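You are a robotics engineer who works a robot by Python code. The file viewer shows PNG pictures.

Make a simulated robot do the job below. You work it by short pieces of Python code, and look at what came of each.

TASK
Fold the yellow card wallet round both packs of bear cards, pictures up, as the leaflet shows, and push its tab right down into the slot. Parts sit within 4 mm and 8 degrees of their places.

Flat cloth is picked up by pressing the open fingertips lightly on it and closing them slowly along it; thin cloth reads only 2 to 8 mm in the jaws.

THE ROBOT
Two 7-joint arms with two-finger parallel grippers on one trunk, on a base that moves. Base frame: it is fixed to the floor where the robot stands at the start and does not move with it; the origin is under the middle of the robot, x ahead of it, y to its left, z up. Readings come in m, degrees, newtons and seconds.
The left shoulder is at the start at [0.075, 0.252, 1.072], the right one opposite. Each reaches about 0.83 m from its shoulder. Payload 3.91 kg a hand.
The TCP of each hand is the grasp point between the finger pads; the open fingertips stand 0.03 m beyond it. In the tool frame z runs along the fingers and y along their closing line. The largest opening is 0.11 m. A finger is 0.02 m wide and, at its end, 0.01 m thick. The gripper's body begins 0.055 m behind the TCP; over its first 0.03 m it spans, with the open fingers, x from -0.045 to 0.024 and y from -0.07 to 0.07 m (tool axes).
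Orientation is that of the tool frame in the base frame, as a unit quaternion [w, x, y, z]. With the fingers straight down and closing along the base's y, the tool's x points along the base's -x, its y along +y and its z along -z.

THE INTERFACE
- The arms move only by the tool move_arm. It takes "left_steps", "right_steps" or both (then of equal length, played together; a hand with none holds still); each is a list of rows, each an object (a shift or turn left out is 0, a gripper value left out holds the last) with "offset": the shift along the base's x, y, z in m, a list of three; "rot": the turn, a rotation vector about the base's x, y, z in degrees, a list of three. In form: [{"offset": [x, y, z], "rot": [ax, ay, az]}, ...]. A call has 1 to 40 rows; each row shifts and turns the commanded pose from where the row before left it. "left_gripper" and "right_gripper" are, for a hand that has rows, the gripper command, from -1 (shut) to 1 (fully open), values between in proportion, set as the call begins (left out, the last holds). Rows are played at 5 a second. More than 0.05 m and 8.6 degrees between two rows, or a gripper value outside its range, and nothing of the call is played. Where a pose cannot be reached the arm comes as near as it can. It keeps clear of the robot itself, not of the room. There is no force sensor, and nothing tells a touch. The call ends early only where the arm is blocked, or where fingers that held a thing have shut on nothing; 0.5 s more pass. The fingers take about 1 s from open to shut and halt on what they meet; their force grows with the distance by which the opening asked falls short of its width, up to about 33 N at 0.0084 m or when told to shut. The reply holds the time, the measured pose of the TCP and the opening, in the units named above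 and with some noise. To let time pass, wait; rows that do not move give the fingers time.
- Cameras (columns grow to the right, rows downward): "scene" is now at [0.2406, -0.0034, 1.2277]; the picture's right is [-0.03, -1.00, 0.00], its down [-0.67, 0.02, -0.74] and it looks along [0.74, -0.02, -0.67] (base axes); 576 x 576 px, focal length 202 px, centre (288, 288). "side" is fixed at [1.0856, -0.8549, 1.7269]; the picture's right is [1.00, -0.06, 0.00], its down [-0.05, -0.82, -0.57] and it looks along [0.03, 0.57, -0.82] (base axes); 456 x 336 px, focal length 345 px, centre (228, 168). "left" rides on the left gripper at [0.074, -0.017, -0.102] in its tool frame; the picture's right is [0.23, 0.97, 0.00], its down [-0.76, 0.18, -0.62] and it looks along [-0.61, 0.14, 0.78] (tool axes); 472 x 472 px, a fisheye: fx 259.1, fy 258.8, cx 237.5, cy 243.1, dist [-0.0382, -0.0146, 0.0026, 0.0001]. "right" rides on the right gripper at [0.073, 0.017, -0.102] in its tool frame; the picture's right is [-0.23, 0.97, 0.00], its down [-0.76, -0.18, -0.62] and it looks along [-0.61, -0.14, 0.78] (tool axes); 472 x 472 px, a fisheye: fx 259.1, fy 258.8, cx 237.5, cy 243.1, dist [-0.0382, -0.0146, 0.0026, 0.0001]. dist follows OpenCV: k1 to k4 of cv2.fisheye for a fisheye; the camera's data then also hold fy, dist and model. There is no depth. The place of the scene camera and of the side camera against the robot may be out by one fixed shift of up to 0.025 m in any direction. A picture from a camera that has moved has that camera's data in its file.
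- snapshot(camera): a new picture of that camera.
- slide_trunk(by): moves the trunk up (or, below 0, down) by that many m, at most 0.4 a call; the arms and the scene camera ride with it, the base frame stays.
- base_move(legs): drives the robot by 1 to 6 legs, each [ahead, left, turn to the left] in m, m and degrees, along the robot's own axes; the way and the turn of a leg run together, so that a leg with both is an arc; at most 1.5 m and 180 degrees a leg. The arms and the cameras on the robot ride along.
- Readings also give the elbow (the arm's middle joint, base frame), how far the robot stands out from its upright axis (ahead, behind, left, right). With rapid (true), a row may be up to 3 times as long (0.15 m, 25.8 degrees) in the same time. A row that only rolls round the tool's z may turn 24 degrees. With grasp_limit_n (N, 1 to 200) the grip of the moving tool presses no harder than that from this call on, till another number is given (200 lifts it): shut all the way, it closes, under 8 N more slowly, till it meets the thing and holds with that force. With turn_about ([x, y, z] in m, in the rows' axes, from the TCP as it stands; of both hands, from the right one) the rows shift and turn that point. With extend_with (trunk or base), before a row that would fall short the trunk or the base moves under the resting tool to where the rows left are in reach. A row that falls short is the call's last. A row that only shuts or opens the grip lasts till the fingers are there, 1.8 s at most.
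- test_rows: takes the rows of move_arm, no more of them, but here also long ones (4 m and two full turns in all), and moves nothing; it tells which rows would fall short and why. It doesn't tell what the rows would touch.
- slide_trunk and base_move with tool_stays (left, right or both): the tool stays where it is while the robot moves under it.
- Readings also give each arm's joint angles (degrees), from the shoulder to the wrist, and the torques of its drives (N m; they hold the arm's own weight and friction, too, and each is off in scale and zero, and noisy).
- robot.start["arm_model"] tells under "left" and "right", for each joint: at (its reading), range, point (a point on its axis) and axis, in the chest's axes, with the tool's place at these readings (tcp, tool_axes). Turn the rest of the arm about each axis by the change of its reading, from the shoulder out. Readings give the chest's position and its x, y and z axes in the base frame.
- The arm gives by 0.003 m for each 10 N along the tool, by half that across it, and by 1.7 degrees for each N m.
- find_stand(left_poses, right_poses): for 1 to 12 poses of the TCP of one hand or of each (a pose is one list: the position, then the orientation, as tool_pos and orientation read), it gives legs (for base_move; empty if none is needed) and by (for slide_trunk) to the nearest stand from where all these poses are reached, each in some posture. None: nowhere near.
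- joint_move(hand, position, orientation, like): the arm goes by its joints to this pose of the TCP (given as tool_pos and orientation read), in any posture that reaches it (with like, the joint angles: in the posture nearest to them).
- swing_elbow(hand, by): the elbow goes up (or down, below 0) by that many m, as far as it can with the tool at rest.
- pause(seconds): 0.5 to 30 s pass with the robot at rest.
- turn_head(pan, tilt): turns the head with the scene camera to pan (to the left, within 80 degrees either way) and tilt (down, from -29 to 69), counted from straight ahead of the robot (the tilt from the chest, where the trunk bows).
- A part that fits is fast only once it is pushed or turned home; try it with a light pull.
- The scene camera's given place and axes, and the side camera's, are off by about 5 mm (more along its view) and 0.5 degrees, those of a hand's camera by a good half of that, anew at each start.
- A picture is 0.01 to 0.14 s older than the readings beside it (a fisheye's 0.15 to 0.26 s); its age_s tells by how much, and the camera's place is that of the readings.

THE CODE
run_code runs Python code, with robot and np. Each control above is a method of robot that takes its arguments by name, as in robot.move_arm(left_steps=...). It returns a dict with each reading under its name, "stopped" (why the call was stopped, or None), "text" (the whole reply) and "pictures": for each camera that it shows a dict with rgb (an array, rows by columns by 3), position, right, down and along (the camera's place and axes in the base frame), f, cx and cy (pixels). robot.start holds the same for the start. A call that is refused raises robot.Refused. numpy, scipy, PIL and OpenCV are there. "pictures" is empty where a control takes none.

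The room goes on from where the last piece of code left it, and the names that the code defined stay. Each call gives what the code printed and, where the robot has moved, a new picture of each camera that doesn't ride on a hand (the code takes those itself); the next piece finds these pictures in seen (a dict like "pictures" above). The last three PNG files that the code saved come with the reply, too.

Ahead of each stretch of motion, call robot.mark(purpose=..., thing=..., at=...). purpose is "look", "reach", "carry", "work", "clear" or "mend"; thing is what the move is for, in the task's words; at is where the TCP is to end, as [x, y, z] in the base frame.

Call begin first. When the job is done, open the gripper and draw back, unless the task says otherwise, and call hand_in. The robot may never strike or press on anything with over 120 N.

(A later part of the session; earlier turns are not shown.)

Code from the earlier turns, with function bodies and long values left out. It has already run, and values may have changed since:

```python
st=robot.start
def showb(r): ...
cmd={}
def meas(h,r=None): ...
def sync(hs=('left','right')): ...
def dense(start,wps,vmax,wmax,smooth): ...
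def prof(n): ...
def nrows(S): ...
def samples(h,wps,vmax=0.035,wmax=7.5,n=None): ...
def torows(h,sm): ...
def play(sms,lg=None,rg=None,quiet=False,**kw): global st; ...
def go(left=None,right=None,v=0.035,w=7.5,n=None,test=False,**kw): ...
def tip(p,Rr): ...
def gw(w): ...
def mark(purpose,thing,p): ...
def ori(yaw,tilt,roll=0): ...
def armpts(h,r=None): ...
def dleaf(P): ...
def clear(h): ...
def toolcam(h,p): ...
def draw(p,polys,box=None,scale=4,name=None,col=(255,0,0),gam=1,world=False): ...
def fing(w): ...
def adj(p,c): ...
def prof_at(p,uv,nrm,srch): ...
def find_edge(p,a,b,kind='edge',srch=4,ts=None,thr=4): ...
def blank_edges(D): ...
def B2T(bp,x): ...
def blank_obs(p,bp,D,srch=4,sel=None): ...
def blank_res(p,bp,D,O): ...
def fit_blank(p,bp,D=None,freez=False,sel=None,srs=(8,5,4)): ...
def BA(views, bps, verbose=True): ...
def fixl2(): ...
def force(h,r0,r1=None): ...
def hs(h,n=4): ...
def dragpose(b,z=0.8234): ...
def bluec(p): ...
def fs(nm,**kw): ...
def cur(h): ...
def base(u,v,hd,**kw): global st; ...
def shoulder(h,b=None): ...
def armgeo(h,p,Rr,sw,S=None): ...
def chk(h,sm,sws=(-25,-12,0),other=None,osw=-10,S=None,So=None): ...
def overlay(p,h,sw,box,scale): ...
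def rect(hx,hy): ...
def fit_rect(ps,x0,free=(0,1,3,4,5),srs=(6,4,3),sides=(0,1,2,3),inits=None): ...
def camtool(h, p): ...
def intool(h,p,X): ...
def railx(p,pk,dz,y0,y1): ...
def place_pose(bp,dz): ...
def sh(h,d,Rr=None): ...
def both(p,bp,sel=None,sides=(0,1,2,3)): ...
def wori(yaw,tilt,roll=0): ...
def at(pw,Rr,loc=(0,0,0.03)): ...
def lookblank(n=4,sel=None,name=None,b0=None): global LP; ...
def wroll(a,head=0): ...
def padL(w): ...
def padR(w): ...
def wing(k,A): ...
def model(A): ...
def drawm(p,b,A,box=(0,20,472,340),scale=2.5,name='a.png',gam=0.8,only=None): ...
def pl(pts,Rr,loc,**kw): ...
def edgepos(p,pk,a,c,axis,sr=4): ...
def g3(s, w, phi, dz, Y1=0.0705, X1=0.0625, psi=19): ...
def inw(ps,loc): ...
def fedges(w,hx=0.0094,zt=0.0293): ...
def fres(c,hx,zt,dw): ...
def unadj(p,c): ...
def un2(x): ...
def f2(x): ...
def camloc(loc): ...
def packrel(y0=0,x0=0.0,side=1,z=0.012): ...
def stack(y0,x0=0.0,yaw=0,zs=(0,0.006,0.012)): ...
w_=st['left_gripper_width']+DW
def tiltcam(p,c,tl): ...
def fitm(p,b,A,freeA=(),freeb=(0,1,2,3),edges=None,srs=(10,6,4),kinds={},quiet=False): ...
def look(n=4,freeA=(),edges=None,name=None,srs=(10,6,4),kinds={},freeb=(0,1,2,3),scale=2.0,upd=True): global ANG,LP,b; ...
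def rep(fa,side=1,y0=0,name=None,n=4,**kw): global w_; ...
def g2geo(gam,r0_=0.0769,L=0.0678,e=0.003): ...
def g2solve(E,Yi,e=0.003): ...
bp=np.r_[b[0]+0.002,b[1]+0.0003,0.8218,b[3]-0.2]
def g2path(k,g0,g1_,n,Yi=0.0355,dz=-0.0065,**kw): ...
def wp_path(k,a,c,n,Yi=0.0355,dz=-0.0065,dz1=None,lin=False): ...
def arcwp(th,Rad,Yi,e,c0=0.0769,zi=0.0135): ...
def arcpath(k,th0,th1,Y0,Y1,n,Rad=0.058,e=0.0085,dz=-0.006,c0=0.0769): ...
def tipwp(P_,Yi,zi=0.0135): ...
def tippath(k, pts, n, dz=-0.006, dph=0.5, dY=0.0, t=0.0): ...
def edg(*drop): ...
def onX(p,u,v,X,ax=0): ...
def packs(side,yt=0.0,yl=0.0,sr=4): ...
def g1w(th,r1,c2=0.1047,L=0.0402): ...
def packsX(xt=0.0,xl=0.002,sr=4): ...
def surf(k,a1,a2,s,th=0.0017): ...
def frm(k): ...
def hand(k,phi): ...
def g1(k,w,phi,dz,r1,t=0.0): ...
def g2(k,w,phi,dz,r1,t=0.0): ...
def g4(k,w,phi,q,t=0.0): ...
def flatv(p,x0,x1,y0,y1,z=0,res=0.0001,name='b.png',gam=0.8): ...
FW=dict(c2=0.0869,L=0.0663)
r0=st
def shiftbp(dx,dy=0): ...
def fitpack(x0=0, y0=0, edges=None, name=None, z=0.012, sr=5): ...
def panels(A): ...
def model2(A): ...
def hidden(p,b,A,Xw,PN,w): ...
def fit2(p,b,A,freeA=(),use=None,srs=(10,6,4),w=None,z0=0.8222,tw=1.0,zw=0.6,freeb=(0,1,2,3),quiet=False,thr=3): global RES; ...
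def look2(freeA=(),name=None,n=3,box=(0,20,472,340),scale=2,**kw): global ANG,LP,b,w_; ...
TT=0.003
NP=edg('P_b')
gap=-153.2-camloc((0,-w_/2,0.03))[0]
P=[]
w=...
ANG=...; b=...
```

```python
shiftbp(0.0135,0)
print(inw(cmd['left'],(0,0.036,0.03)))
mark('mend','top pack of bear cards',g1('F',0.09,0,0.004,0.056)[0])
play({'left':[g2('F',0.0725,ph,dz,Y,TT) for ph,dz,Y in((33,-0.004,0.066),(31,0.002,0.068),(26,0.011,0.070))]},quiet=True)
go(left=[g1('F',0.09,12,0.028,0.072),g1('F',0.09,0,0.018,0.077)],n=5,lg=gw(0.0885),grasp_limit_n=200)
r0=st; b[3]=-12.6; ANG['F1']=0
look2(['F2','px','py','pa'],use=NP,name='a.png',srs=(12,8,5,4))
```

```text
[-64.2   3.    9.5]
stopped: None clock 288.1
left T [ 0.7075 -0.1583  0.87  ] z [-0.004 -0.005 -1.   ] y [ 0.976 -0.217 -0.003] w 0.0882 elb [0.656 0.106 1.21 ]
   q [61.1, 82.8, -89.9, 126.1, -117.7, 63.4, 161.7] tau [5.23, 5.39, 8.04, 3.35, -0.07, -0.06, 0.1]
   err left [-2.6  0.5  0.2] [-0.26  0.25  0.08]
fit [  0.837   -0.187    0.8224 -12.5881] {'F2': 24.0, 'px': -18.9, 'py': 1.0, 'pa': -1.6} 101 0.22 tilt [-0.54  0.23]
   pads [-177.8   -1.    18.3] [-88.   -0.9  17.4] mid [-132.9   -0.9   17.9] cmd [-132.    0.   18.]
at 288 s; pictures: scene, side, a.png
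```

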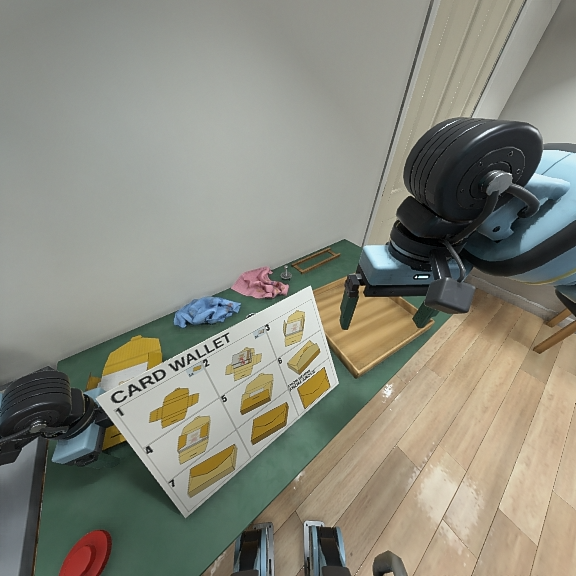

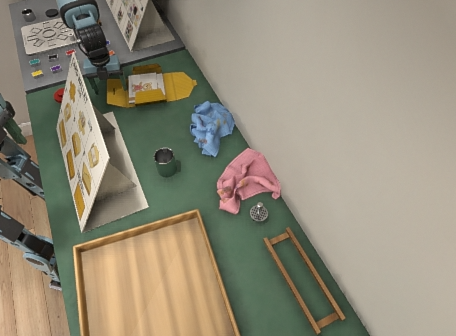

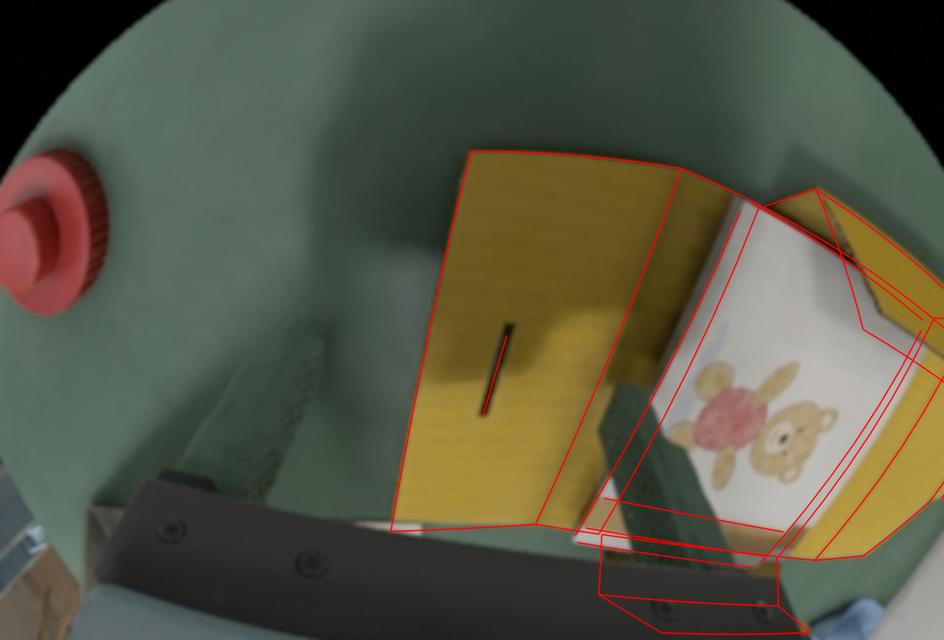

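```python
ANG.update(L1=60,L2=66)
look2(['L1','L2','F2','px','py','pa'],use=NP,srs=(10,6,4))
P=[g1('F',0.09,0,dz,r) for dz,r in((0.012,0.075),(0.0075,0.073),(0.007,0.069),(0.007,0.064),(0.007,0.059),(0.007,0.055),(0.007,0.053))]
play({'left':P})
ANG['px']=-0.001
look2(['L1','L2','F2','px','py','pa'],use=NP,name='a.png',srs=(10,6,4))
```

```text
fit [  0.8372  -0.1874   0.8221 -12.6944] {'L1': 57.1, 'L2': 68.1, 'F2': 23.3, 'px': -19.1, 'py': 1.2, 'pa': -1.7} 106 0.19 tilt [-0.29  0.23]
   pads [-178.1   -1.    18.5] [-88.3  -0.7  17.6] mid [-133.2   -0.9   18.1] cmd [-132.    0.   18.]
stopped: None clock 289.7
left T [ 0.7299 -0.1631  0.8578] z [-0.006 -0.001 -1.   ] y [ 0.976 -0.217 -0.006] w 0.0882 elb [0.663 0.096 1.2  ]
   q [61.1, 80.2, -89.1, 120.7, -115.8, 62.7, 158.7] tau [6.96, 5.04, 8.96, 3.17, 0.02, 0.02, 0.01]
   err left [-3.6  0.9 -1. ] [-0.06  0.36  0.08]
fit [  0.8407  -0.1868   0.8225 -12.3465] {'L1': 58.2, 'L2': 67.4, 'F2': 20.4, 'px': -6.1, 'py': 1.6, 'pa': -0.2} 92 0.14 tilt [-0.13  0.24]
   pads [-158.7   -1.4    7.4] [-68.9  -1.5   6.5] mid [-113.8   -1.5    7. ] cmd [-108.    0.    7.]
at 290 s; pictures: scene, side, a.png
```

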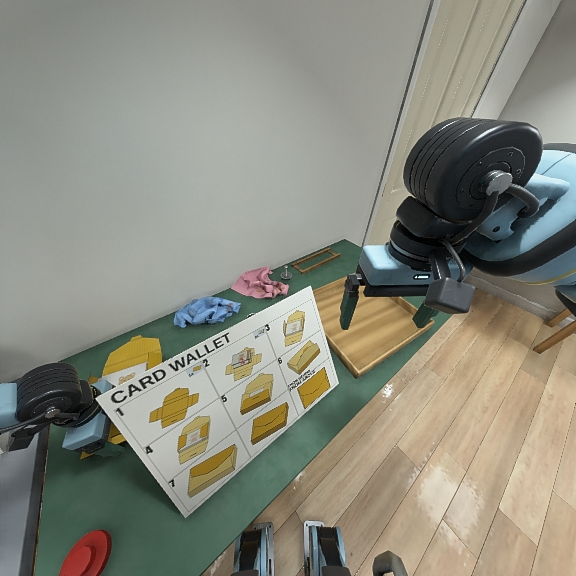

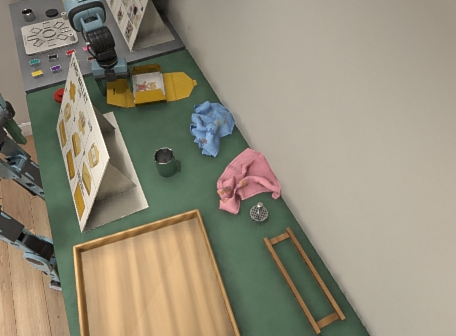

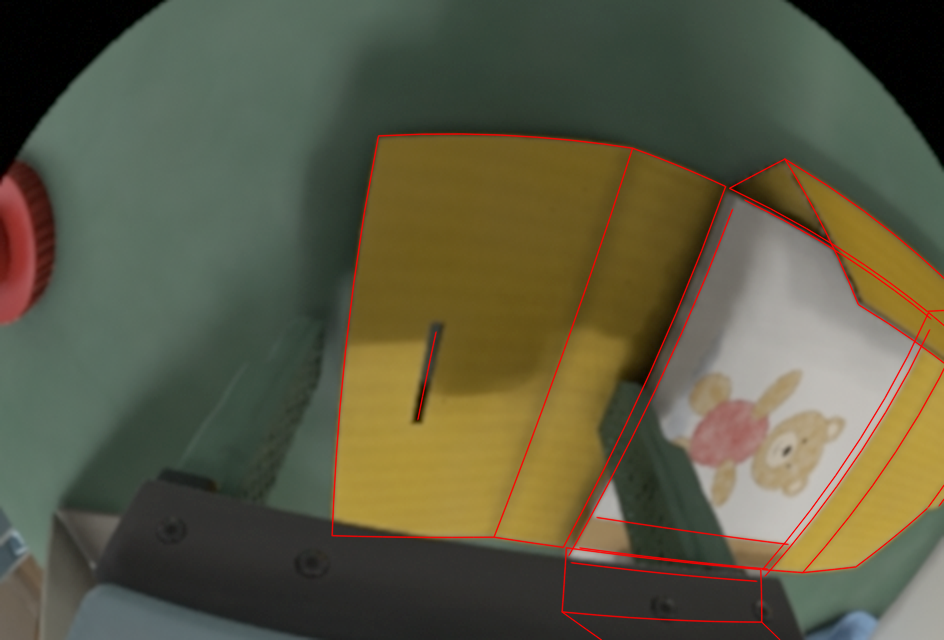

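```python
shiftbp(0.005,0.001)
P=[g1('F',0.09,0,dz,r) for dz,r in((0.0085,0.056),(0.009,0.0535),(0.009,0.0515),(0.009,0.0505))]
play({'left':P})
ANG['px']=0
look2(['L1','L2','F2','px','py','pa'],use=NP,name='a.png',srs=(10,6,4))
```

```text
stopped: None clock 290.9
left T [ 0.7378 -0.165   0.8612] z [-0.006 -0.001 -1.   ] y [ 0.976 -0.217 -0.006] w 0.0883 elb [0.667 0.095 1.202]
   q [61.5, 79.9, -88.5, 119.4, -114.6, 63.1, 157.2] tau [7.3, 5.03, 9.24, 2.6, -0.18, 0.03, 0.08]
   err left [-3.3 -0.3  0.4] [-0.06  0.36  0.08]
fit [  0.8416  -0.1882   0.8228 -12.5619] {'L1': 57.9, 'L2': 67.8, 'F2': 20.8, 'px': 2.0, 'py': 2.3, 'pa': -0.0} 92 0.17 tilt [0.04 0.22]
   pads [-150.6   -0.2    9. ] [-60.7   0.    8.2] mid [-105.6   -0.1    8.6] cmd [-105.5    0.     9. ]
at 291 s; pictures: scene, side, a.png
```

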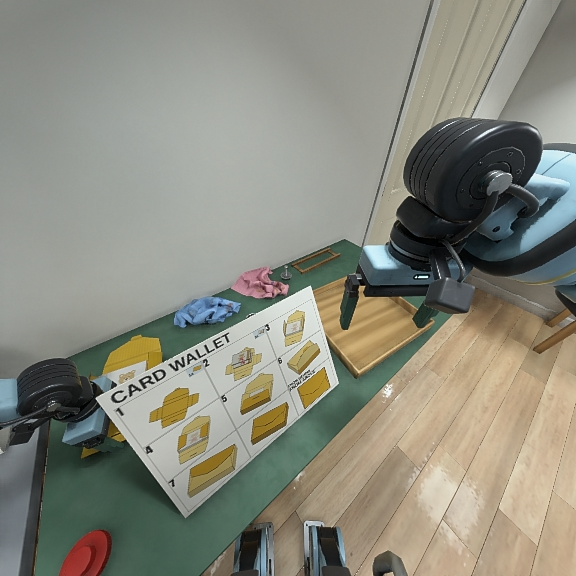

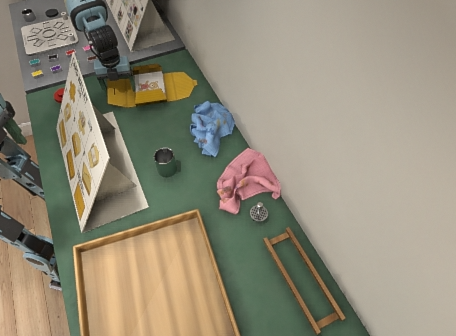

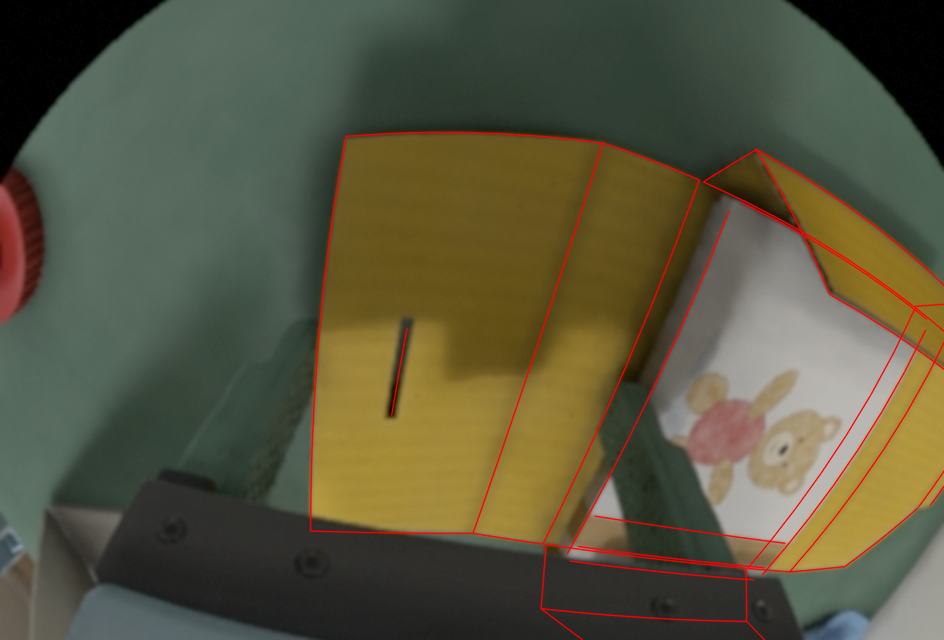

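```python
def g1e(th,r1,e,c2,L):
    E=np.array([c2+L*np.cos(np.radians(th))-r1,L*np.sin(np.radians(th))-0.001]); d=np.linalg.norm(E); W_=np.sqrt(d*d-e*e)
    return W_-0.01,np.degrees(np.arctan2(E[1],E[0])-np.arctan2(e,W_))
mark('work','front wall and slot flap of the wallet',g1('F',0.066,28,-0.01,0.065)[0])
play({'left':[g1('F',0.09,0,0.008,0.058),g1('F',0.08,-0.5,0.005,0.066)]},quiet=True)
play({'left':[g1('F',0.078,-0.5,0.002,0.0665),g1('F',0.078,-0.3,-0.004,0.066),g1('F',0.078,0.3,-0.008,0.066)]},lg=gw(0.0765),grasp_limit_n=200,quiet=True)
print(force('left',r0)); look2(['F2'],use=NP,n=2)
P=[g1('F',0.075,1,-0.009,0.0645)]
for th in (24,28,33,39,45,50,54,57):
    w,ph=g1e(th,0.066,0.022,**FW); P.append(g1('F',w,ph+0.7,-0.010,0.0635))
print(w,ph)
play({'left':P},lg=gw(0.048),grasp_limit_n=7.9)
print(force('left',r0)); ANG['F2']=58; look2(['F2'],use=NP,name='a.png',srs=(20,12,6,4))
```

```text
[-1.8  2.6 14.7]
fit [  0.8404  -0.1869   0.823  -12.4618] {'F2': 20.3} 84 0.18 tilt [-0.17  0.3 ]
   pads [-153.6    0.1   -1.2] [-76.5   0.1  -0.5] mid [-115.     0.1   -0.9] cmd [-115.     0.    -7.7]
0.06581340399948403 27.583244394830405
stopped: None clock 295.0
left T [ 0.7549 -0.1684  0.8668] z [-0.462  0.099 -0.881] y [ 0.861 -0.188 -0.472] w 0.0652 elb [0.702 0.044 1.176]
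   q [68.1, 68.9, -88.7, 95.4, -82.6, 82.6, 135.2] tau [6.71, 2.56, 6.47, -0.7, -2.16, -2.91, -0.04]
   err left [-4.1  0.3  8.3] [-0.11 -0.08  0.31]
[-9.5  4.3 16.2]
fit [  0.8436  -0.1874   0.8228 -11.8079] {'F2': 59.5} 59 0.47 tilt [ 1.09 -0.18]
   pads [-135.    -0.1   33.4] [-76.   -0.1   2.2] mid [-105.5   -0.1   17.8] cmd [-101.3    0.    10.3]
at 295 s; pictures: scene, side, a.png
```

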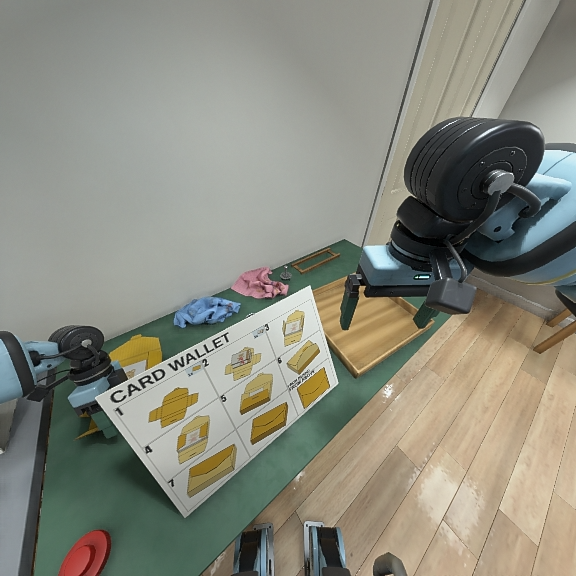

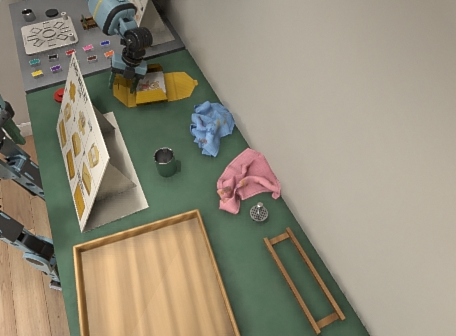

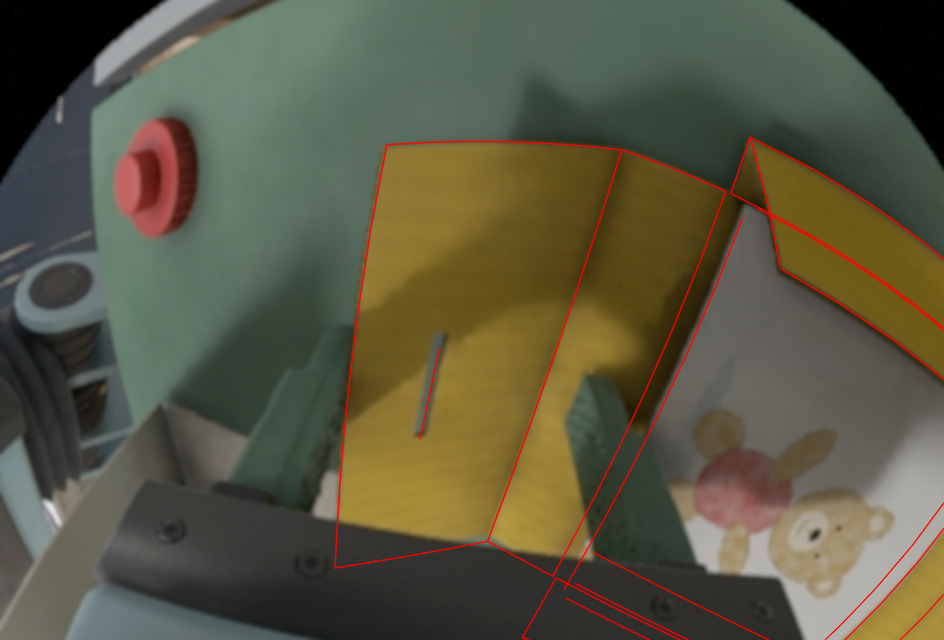

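```python
shiftbp(0.002,0)
play({'left':[g1('F',w,ph,-0.009,0.066) for w,ph in((0.072,23),(0.074,16),(0.074,8),(0.074,2),(0.074,0.3))]},lg=gw(0.0725),grasp_limit_n=200,quiet=True)
ANG['F2']=28; print(force('left',r0)); look2(['F2'],use=NP,n=2)
e0=0.0663*np.sin(np.radians(ANG['F2'])); P=[]
for th in np.linspace(ANG['F2']+1,62,8):
    w,ph=g1e(th,0.066,e0,**FW); P.append(g1('F',w,ph+0.7,-0.0105,0.0645))
print(e0,w,ph)
P+=[g1('F',w-d,ph+0.7,-0.0105,0.0645) for d in(0.0015,0.003)]
play({'left':P},lg=gw(0.048),grasp_limit_n=7.9)
print(force('left',r0)); ANG['F2']=66; look2(['F2'],use=NP,name='a.png',srs=(20,12,6,4))
```

```text
[ 0.6  0.2 14.6]
fit [  0.8457  -0.1879   0.8244 -12.1003] {'F2': 15.2} 79 0.19 tilt [-0.28  1.14]
   pads [-151.8   -0.9   -0.2] [-76.9  -1.1  -0.3] mid [-114.4   -1.    -0.3] cmd [-113.     0.    -8.8]
0.01741935346119553 0.06559135264692577 34.903996989302705
stopped: None clock 300.8
left T [ 0.7616 -0.1721  0.87  ] z [-0.576  0.126 -0.808] y [ 0.787 -0.179 -0.59 ] w 0.0656 elb [0.714 0.021 1.168]
   q [69.0, 64.4, -89.2, 86.5, -76.7, 89.6, 130.2] tau [6.26, 2.22, 4.9, -1.01, -2.97, -3.75, 0.2]
   err left [-5.7 -1.5 10.3] [-0.11  0.58 -0.05]
[-11.1   3.5  21. ]
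fit [  0.8458  -0.1858   0.8224 -11.3676] {'F2': 64.1} 59 0.39 tilt [ 0.75 -0.2 ]
   pads [-130.3   -0.5   43. ] [-75.8  -1.6   3.6] mid [-103.    -1.1   23.3] cmd [-98.1   0.   13.5]
at 301 s; pictures: scene, side, a.png
```

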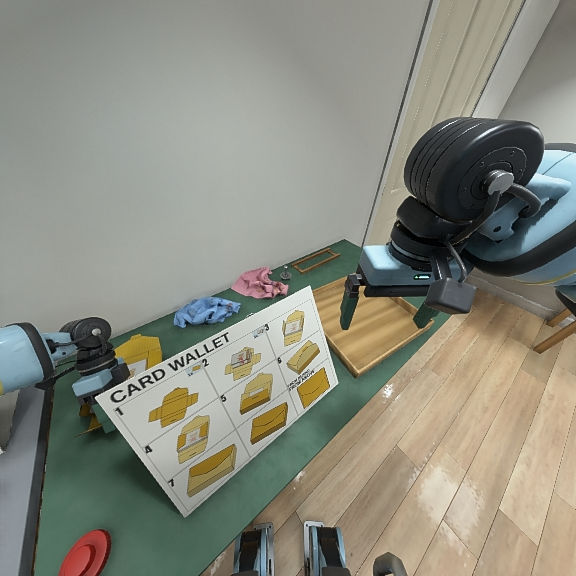

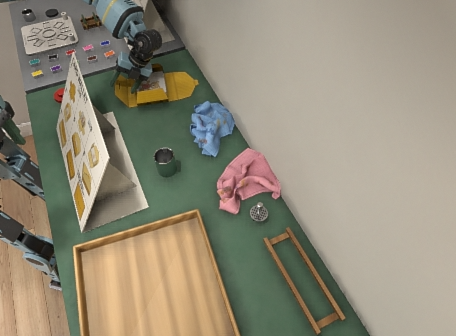

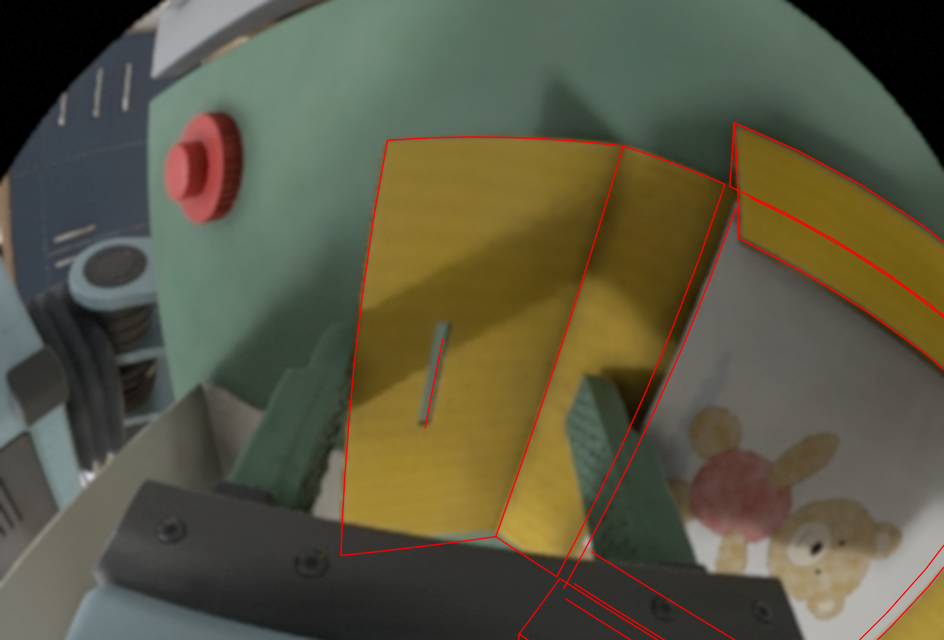

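```python
P=[]
for th in 64+17*prof(5):
    w,ph=g1e(th,0.066,0.0185,**FW); P.append(g1('F',w,ph+0.3,-0.0115,0.065))
print(w,ph)
play({'left':P})
print(force('left',r0)); ANG['F2']=80; look2(['F2'],use=NP,name='b.png',srs=(20,12,6,4),n=2)
play({'left':[g1('F',w,ph,dz,0.066) for w,ph,dz in((0.070,47,-0.009),(0.078,41,-0.008),(0.078,33,-0.008),(0.078,25,-0.008),(0.078,17,-0.008),(0.078,9,-0.008),(0.078,3,-0.008),(0.078,1,-0.008))]},lg=gw(0.0765),grasp_limit_n=200)
ANG['F2']=40; print(force('left',r0)); look2(['F2','px','py'],use=NP,name='a.png',srs=(20,12,6,4))
```

```text
0.05923738597305416 49.16901299954452
stopped: None clock 304.4
left T [ 0.7757 -0.1757  0.8722] z [-0.753  0.17  -0.636] y [ 0.619 -0.145 -0.772] w 0.0599 elb [ 0.726 -0.024  1.143]
   q [68.8, 54.9, -89.7, 67.6, -69.3, 103.5, 121.7] tau [5.34, 1.88, 2.72, -1.02, -3.34, -5.59, 0.2]
   err left [-4.  -2.4 12.3] [ 0.04  1.08 -0.3 ]
[-13.    3.1  27.5]
fit [  0.8453  -0.1872   0.8202 -11.4754] {'F2': 77.9} 57 0.3 tilt [0.88 0.07]
   pads [-112.3   -1.1   55.7] [-73.2  -1.5   8.2] mid [-92.8  -1.3  31.9] cmd [-90.7   0.   18.6]
stopped: None clock 306.3
left T [ 0.7322 -0.1658  0.8514] z [ 0.001 -0.011 -1.   ] y [ 0.975 -0.222  0.003] w 0.0764 elb [0.665 0.094 1.202]
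   q [62.1, 79.4, -90.9, 119.6, -116.6, 61.3, 158.5] tau [2.49, 5.38, 3.5, 0.4, -0.04, 0.64, 0.15]
   err left [-2.1 -2.6  6.7] [-0.83 -1.04 -0.23]
[-0.5 -3.1 13.2]
fit [  0.8459  -0.1878   0.8248 -12.298 ] {'F2': 37.3, 'px': 2.8, 'py': 2.3} 80 0.16 tilt [-0.5  1.7]
   pads [-155.3   -2.1    2.3] [-77.3  -3.    0. ] mid [-116.3   -2.6    1.2] cmd [-115.     0.    -7.1]
at 306 s; pictures: scene, side, b.png, a.png
```

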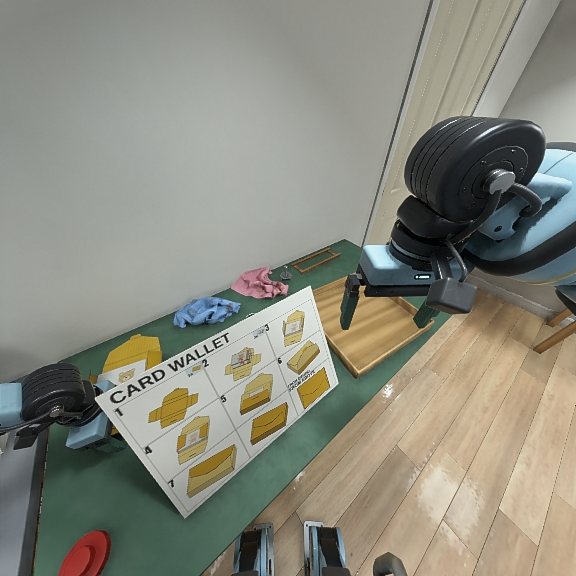

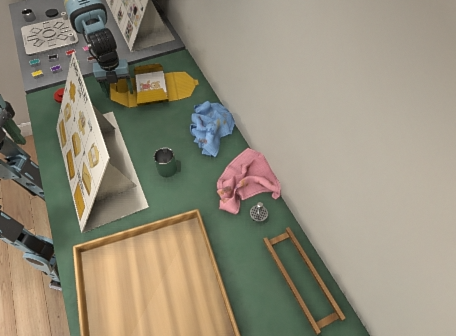

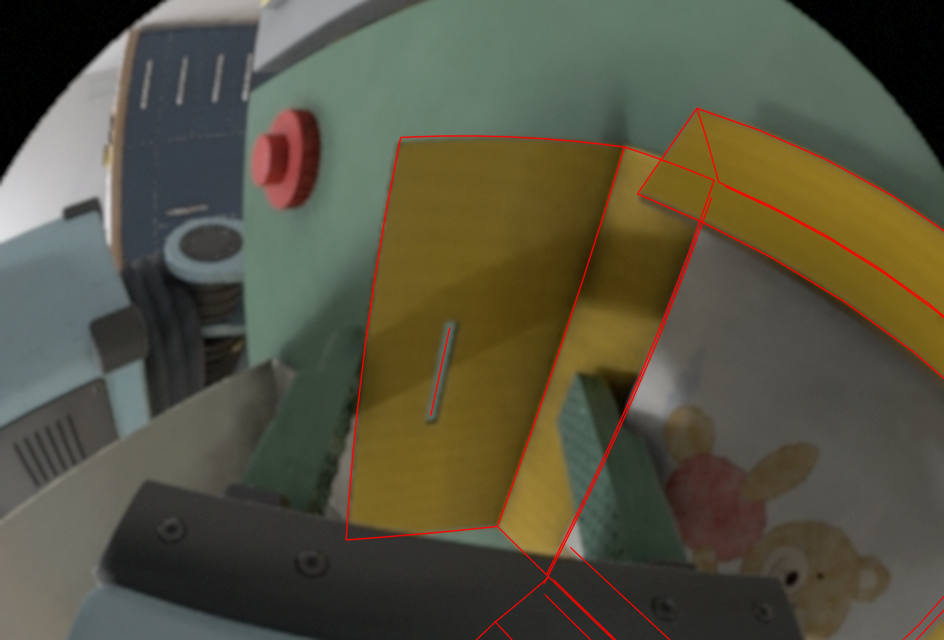

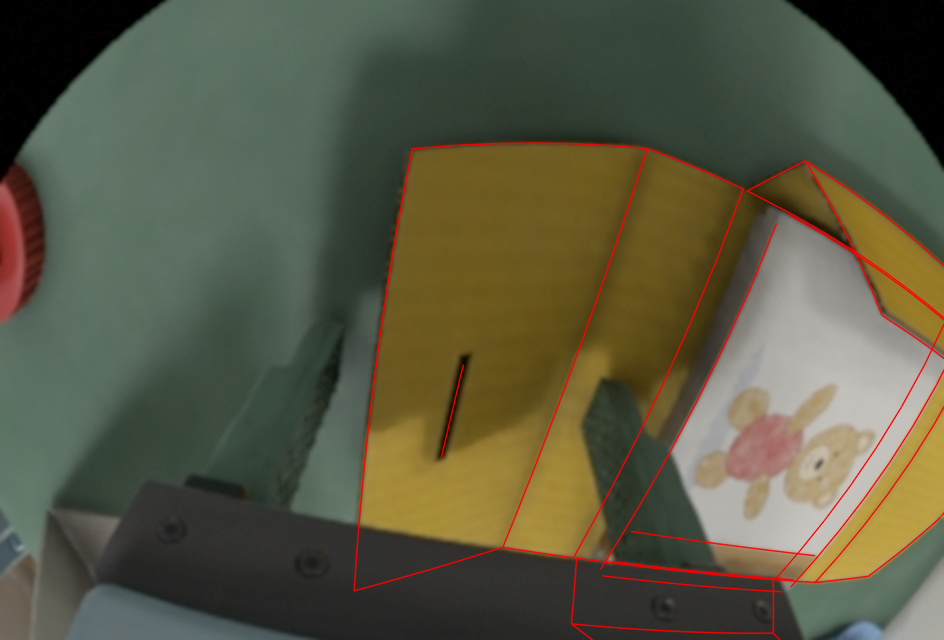

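```python
play({'left':[g1('F',0.0665,1,-0.009,0.0665)]},lg=gw(0.065),grasp_limit_n=200,quiet=True)
P=[g1('F',0.0665-0.030*t,1.5+8*min(1,2*t),-0.010,0.0655) for t in np.arange(1,13)/12]
mark('work','front wall and slot flap of the wallet',P[-1][0])
play({'left':P},lg=gw(0.035),grasp_limit_n=7.9)
ANG['F2']=74; print(force('left',r0)); look2(['F2'],use=NP,name='a.png',srs=(20,12,6,4))
```

```text
stopped: None clock 309.6
left T [ 0.756  -0.172   0.8548] z [-0.148  0.028 -0.989] y [ 0.964 -0.218 -0.15 ] w 0.0362 elb [0.68  0.074 1.189]
   q [64.6, 75.1, -88.5, 109.3, -101.9, 67.5, 147.1] tau [3.42, 3.98, 3.29, -0.19, -0.79, 0.04, 0.03]
   err left [-3.7 -3.1  8.7] [-0.48 -0.76 -0.1 ]
[-2.2 -1.9 14.8]
fit [  0.8455  -0.1876   0.8224 -11.8666] {'F2': 75.7} 74 0.23 tilt [-0.26  0.51]
   pads [-114.7   -2.2    7.3] [-77.4  -2.9   1.3] mid [-96.   -2.5   4.3] cmd [-93.4   0.   -5.3]
at 310 s; pictures: scene, side, a.png
```

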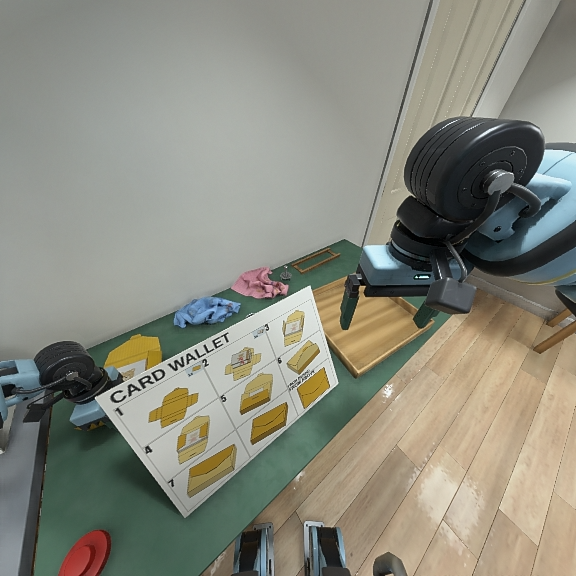

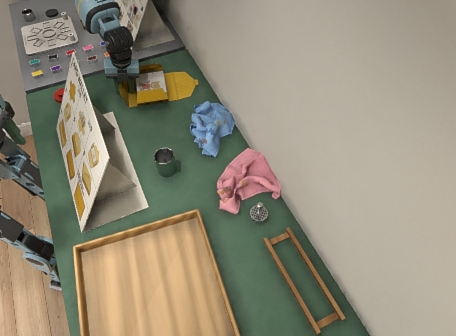

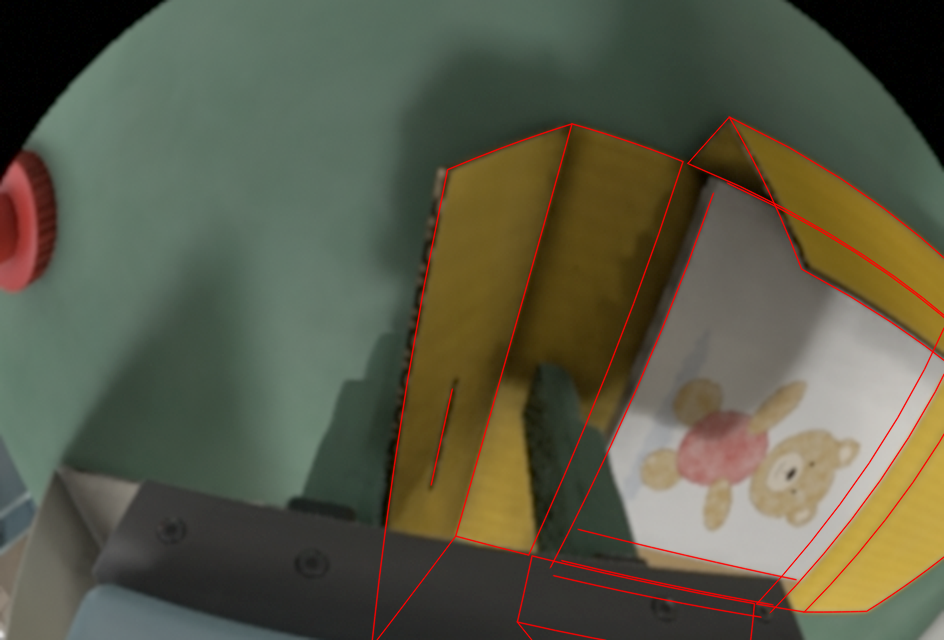

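```python
P=[g1('F',0.0368-0.0283*t,9.5+23*t,-0.0105,0.0655) for t in np.arange(1,13)/12]
mark('work','front wall and slot flap of the wallet',P[-1][0])
play({'left':P},lg=gw(0.0072),grasp_limit_n=7.9)
ANG['F2']=120; print(force('left',r0)); look2(['F2','F1'],use=NP,name='a.png',srs=(12,6,4))
```

```text
stopped: None clock 312.3
left T [ 0.7822 -0.1767  0.8532] z [-0.529  0.114 -0.841] y [ 0.82  -0.184 -0.542] w 0.0066 elb [0.711 0.01  1.161]
   q [68.6, 62.1, -89.4, 82.2, -78.9, 86.9, 128.3] tau [6.08, 3.17, 4.32, -0.2, -1.92, -1.95, 0.06]
   err left [-3.9 -1.9  8.9] [-0.13  0.33  0.1 ]
[-6.5  0.2 13.3]
fit [  0.8461  -0.1865   0.8207 -11.6553] {'F2': 114.5, 'F1': 8.0} 50 0.25 tilt [ 1.02 -0.52]
   pads [-83.4  -2.8   9.3] [-76.5  -2.8   5. ] mid [-80.   -2.8   7.2] cmd [-77.5   0.   -2.8]
at 312 s; pictures: scene, side, a.png
```

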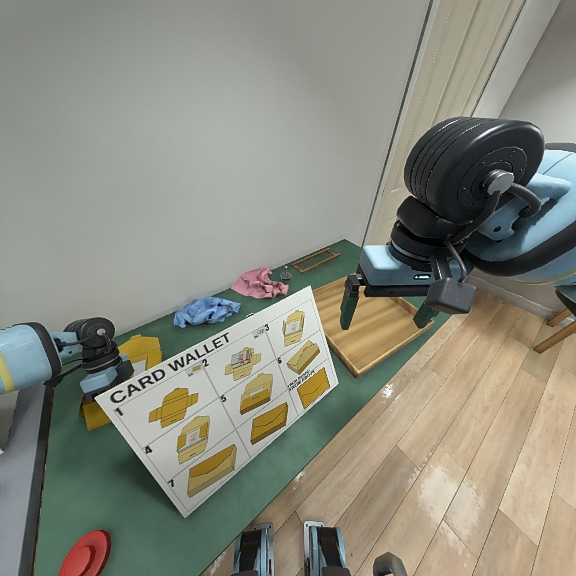

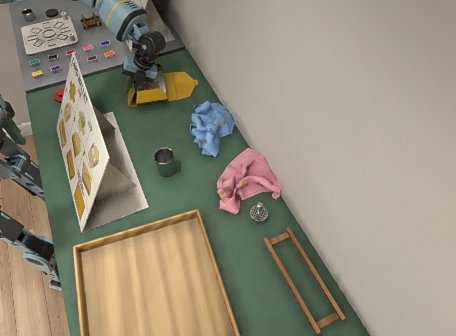

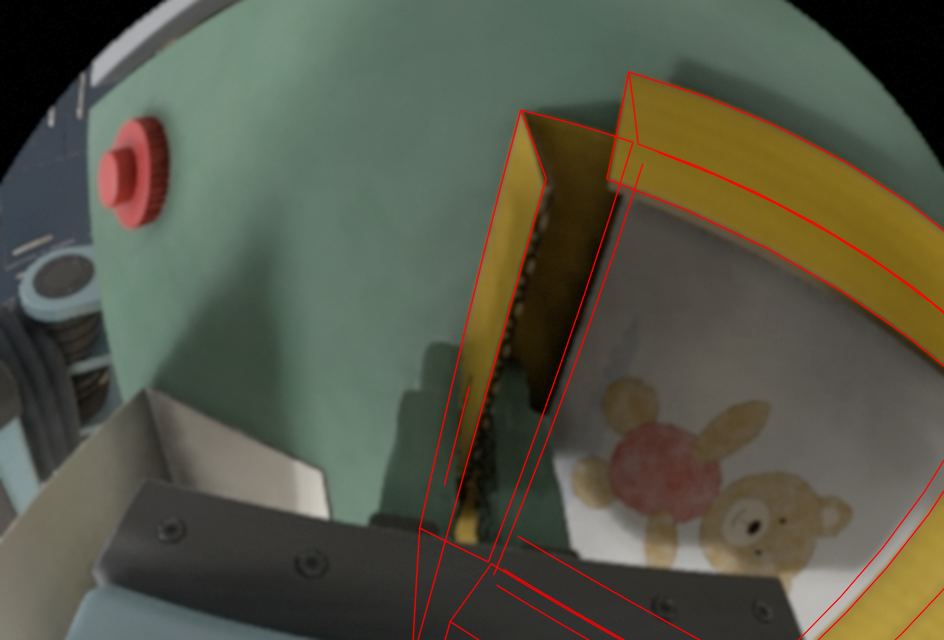

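```python
shiftbp(0.0005,0.001)
mark('reach','front wall of the wallet',g2('F',0.1115,-5,-0.008,0.012)[0])
play({'left':[g1('F',0.022,27,-0.008,0.067),g1('F',0.0276,20,-0.007,0.067)]},lg=gw(0.026),grasp_limit_n=200,quiet=True)
play({'left':[g1('F',0.044,13,-0.006,0.067),g1('F',0.0496,6,-0.002,0.067),g1('F',0.0496,2,0.008,0.067),g1('F',0.0496,0,0.020,0.067)]},lg=gw(0.048),quiet=True)
ANG.update(F1=0,F2=62); look2(['F2','F1','px','py'],use=NP,name='b.png',srs=(20,12,6,4),n=2)
Xe=surf('F',ANG['F1'],ANG['F2'],0.0663); Yi=Xe[0]-0.1115+0.0005; print(Xe,Yi)
dX=(camloc((0,0,0.03))-inw(cmd['left'],(0,0,0.03)))[0]/1000; shiftbp(-dX,0)
go(left=[g2('F',0.1115,-2,0.009,Yi+0.004),g2('F',0.1115,-4.5,0.005,Yi)],n=4,lg=1)
r0=st; look2(['F2','F1','px','py','L1','L2'],use=NP,name='a.png',srs=(10,6,4))
```

```text
fit [  0.8475  -0.1837   0.8222 -12.8554] {'F2': 60.6, 'F1': 0.5, 'px': 2.1, 'py': 2.4} 119 0.15 tilt [-0.    0.14]
   pads [-128.4   -4.    19.8] [-79.4  -3.7  19.6] mid [-103.9   -3.9   19.7] cmd [-101.8    0.    20. ]
[0.1204 0.0575] 0.009425521955830421
stopped: None clock 315.8
left T [ 0.7795 -0.1735  0.8659] z [ 0.073 -0.018 -0.997] y [ 0.974 -0.216  0.075] w 0.1098 elb [0.674 0.088 1.198]
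   q [64.7, 78.1, -88.9, 114.9, -116.1, 62.0, 155.6] tau [7.47, 5.13, 9.25, 2.56, -0.14, -0.11, 0.02]
   err left [-3.5 -0.5  1.6] [-0.05  0.21  0.09]
fit [  0.8477  -0.1847   0.8229 -12.9693] {'F2': 59.5, 'F1': 3.1, 'px': 1.5, 'py': 2.9, 'L1': 58.7, 'L2': 66.0} 139 0.2 tilt [-0.06  0.11]
   pads [-122.    -4.     7.6] [-11.   -3.1  15.9] mid [-66.5  -3.6  11.8] cmd [-65.   -0.   12.6]
at 316 s; pictures: scene, side, b.png, a.png
```

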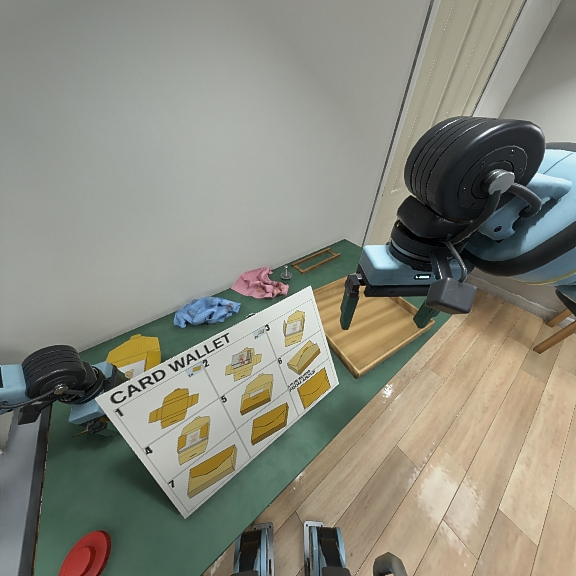

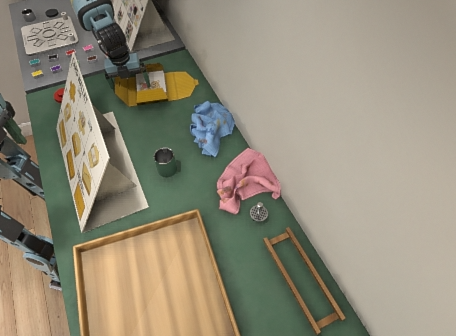

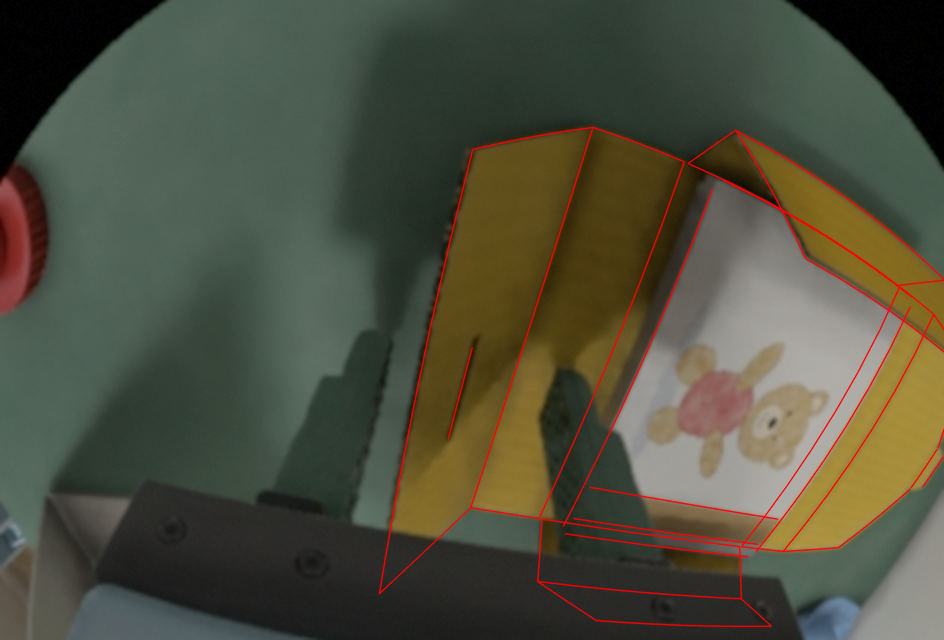

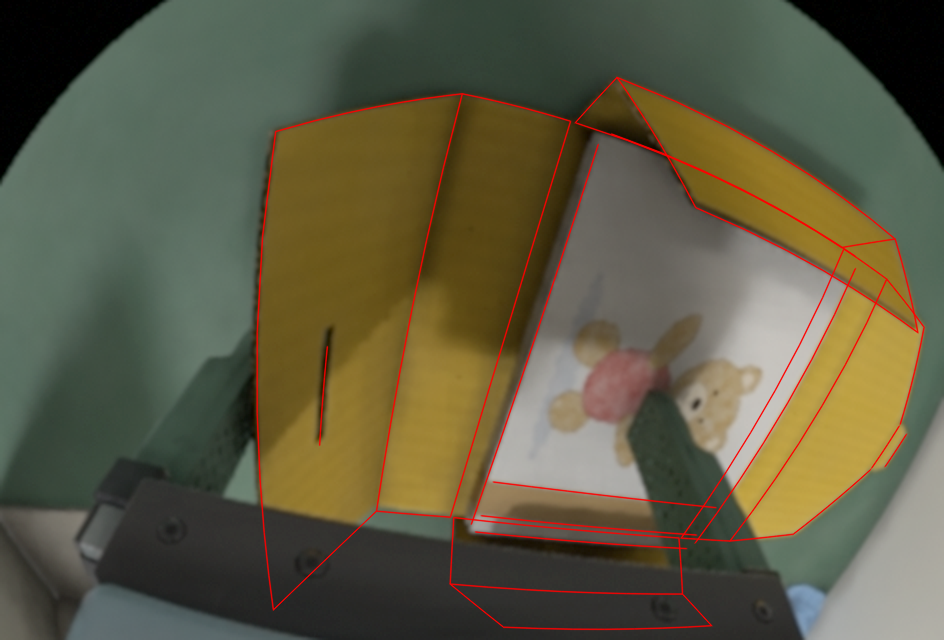

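```python
shiftbp(0.0015,0.0035); bp[3]=-12.85
play({'left':[g2('F',0.1115,-4.3,dz,Y,t) for dz,Y,t in((0.005,0.007,-0.001),(0.003,0.005,0.001),(-0.002,0.005,0.001),(-0.009,0.005,0.0))]},quiet=True)
print(force('left',r0)); look2(['F2','F1','px','py'],use=NP,n=2)
Yi=-camloc((0,w_/2,0.03))[0]; print(Yi)
mark('work','front wall of the wallet',g2('F',0.07,8,-0.009,0.005)[0])
P,w=tippath('F',[(Yi+111,5,Yi),(93,5,Yi)],9,dY=(5-Yi)/1000,dph=1.2,dz=-0.009,t=-0.001)
play({'left':P},lg=gw(w-0.0012),grasp_limit_n=7.5,quiet=True)
ANG.update(F1=12,F2=72); print(force('left',r0),st['left_gripper_width'],w); look2(['F2','F1','px','py'],use=NP,n=2,srs=(16,10,6,4))
P,w=tippath('F',[(93,5,Yi),(90.5,6.5,Yi),(87.5,11.5,Yi),(84,17.5,Yi),(77.5,23.5,Yi),(73,25,Yi)],10,dY=(4-Yi)/1000,dph=1.4,dz=-0.009,t=-0.002)
play({'left':P},lg=gw(w-0.0012))
ANG.update(F1=60,F2=58); print(force('left',r0),w); look2(['F2','F1','px','py'],use=NP,name='a.png',srs=(16,10,6,4))
```

```text
[ 0.6  2.3 18.2]
fit [  0.8472  -0.1834   0.8233 -12.9419] {'F2': 61.4, 'F1': 2.1, 'px': 1.7, 'py': 2.2} 127 0.16 tilt [-0.38  0.32]
   pads [-114.3   -0.9    1.4] [-4.   0.6 13. ] mid [-59.1  -0.1   7.2] cmd [-60.6  -0.   -1.2]
4.0
[-0.5  1.9 17.2] 0.0887 0.08940497749007043
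fit [  0.8493  -0.1839   0.8219 -13.3205] {'F2': 71.0, 'F1': 10.5, 'px': 1.8, 'py': 1.9} 126 0.23 tilt [0.02 0.17]
   pads [-93.7  -1.3   3.4] [-3.9 -0.1 12.8] mid [-48.8  -0.7   8.1] cmd [-49.6  -1.   -0.3]
stopped: None clock 321.2
left T [ 0.8142 -0.1789  0.8712] z [-0.136  0.032 -0.99 ] y [ 0.967 -0.214 -0.14 ] w 0.0681 elb [0.698 0.054 1.188]
   q [71.0, 71.4, -88.9, 98.9, -96.9, 71.3, 139.6] tau [4.69, 1.82, 4.82, 0.53, -0.35, -0.79, -0.11]
   err left [-3.8  0.3  9.3] [-0.29 -1.62  0.35]
[-1.3  1.8 15.3] 0.06972915929275088
fit [  0.8483  -0.1863   0.8234 -12.9333] {'F2': 110.4, 'F1': 23.7, 'px': 1608135805.5, 'py': -94429414.6} 98 0.31 tilt [ 1.01 -0.46]
   pads [-72.5  -1.5  22.5] [-3.4 -1.  13.5] mid [-38.   -1.3  18. ] cmd [-38.4  -2.   10.6]
at 321 s; pictures: scene, side, a.png
```

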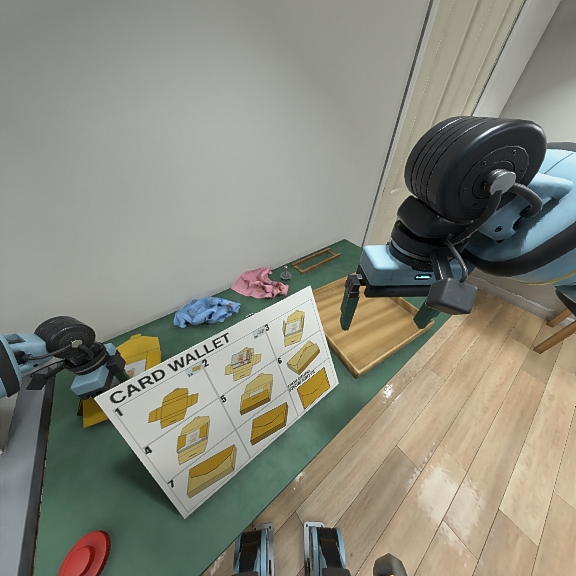

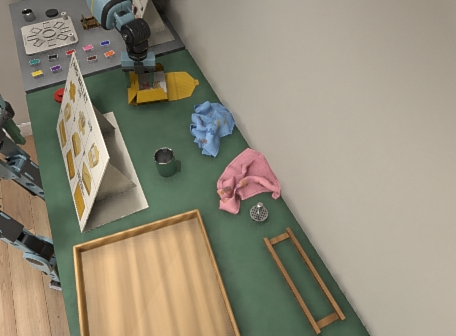

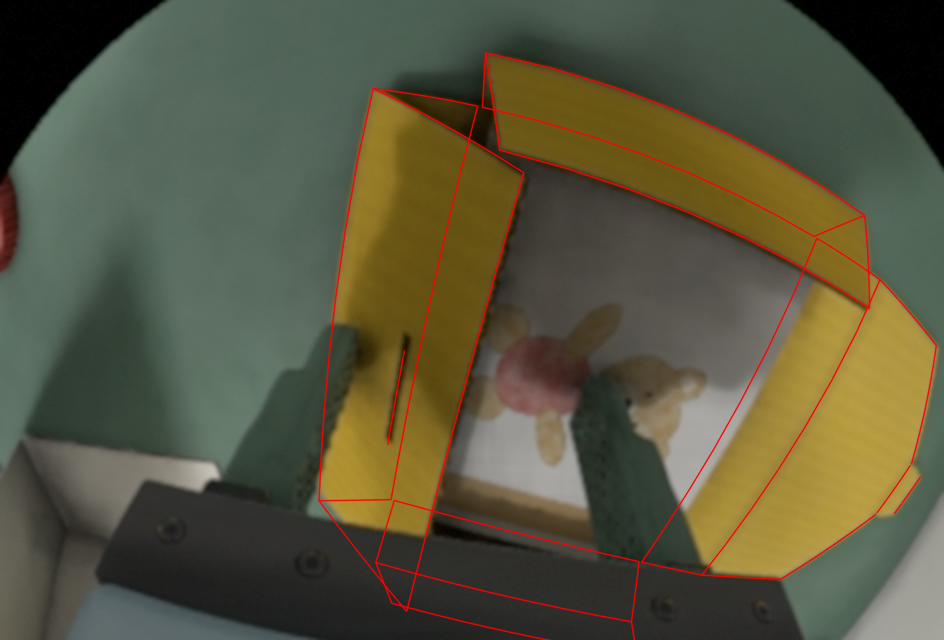

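```python
ANG.update(px=0.002,py=0.0015)
mark('mend','front wall of the wallet',g2('F',0.07,7,-0.009,0.004)[0])
play({'left':[g2('F',0.074,8,-0.009,0.004,-0.002)]},quiet=True)
play({'left':[g2('F',0.0806,4,-0.009,0.004,-0.002),g2('F',0.084,1.5,-0.009,0.004,-0.002)]},lg=gw(0.079),grasp_limit_n=20,quiet=True)
play({'left':[g2('F',0.0886,-2,-0.009,0.004,-0.002),g2('F',0.0886,-5.3,-0.009,0.004,-0.002)]},lg=gw(0.087),quiet=True)
ANG.update(F1=14,F2=69); print(force('left',r0),st['left_gripper_width']); look2(['F2','F1','px','py'],use=NP,name='b.png',srs=(16,10,6,4))
```

```text
[ 3.7 -1.2 16.2] 0.0874
fit [  0.8471  -0.1842   0.8228 -13.2194] {'F2': 65.2, 'F1': 19.1, 'px': 4.7, 'py': 0.7} 129 0.24 tilt [-0.18  0.9 ]
   pads [-89.3  -2.9   2.9] [-0.8 -2.1 12.4] mid [-45.   -2.5   7.7] cmd [-48.1  -2.   -1.1]
at 323 s; pictures: scene, side, b.png
```

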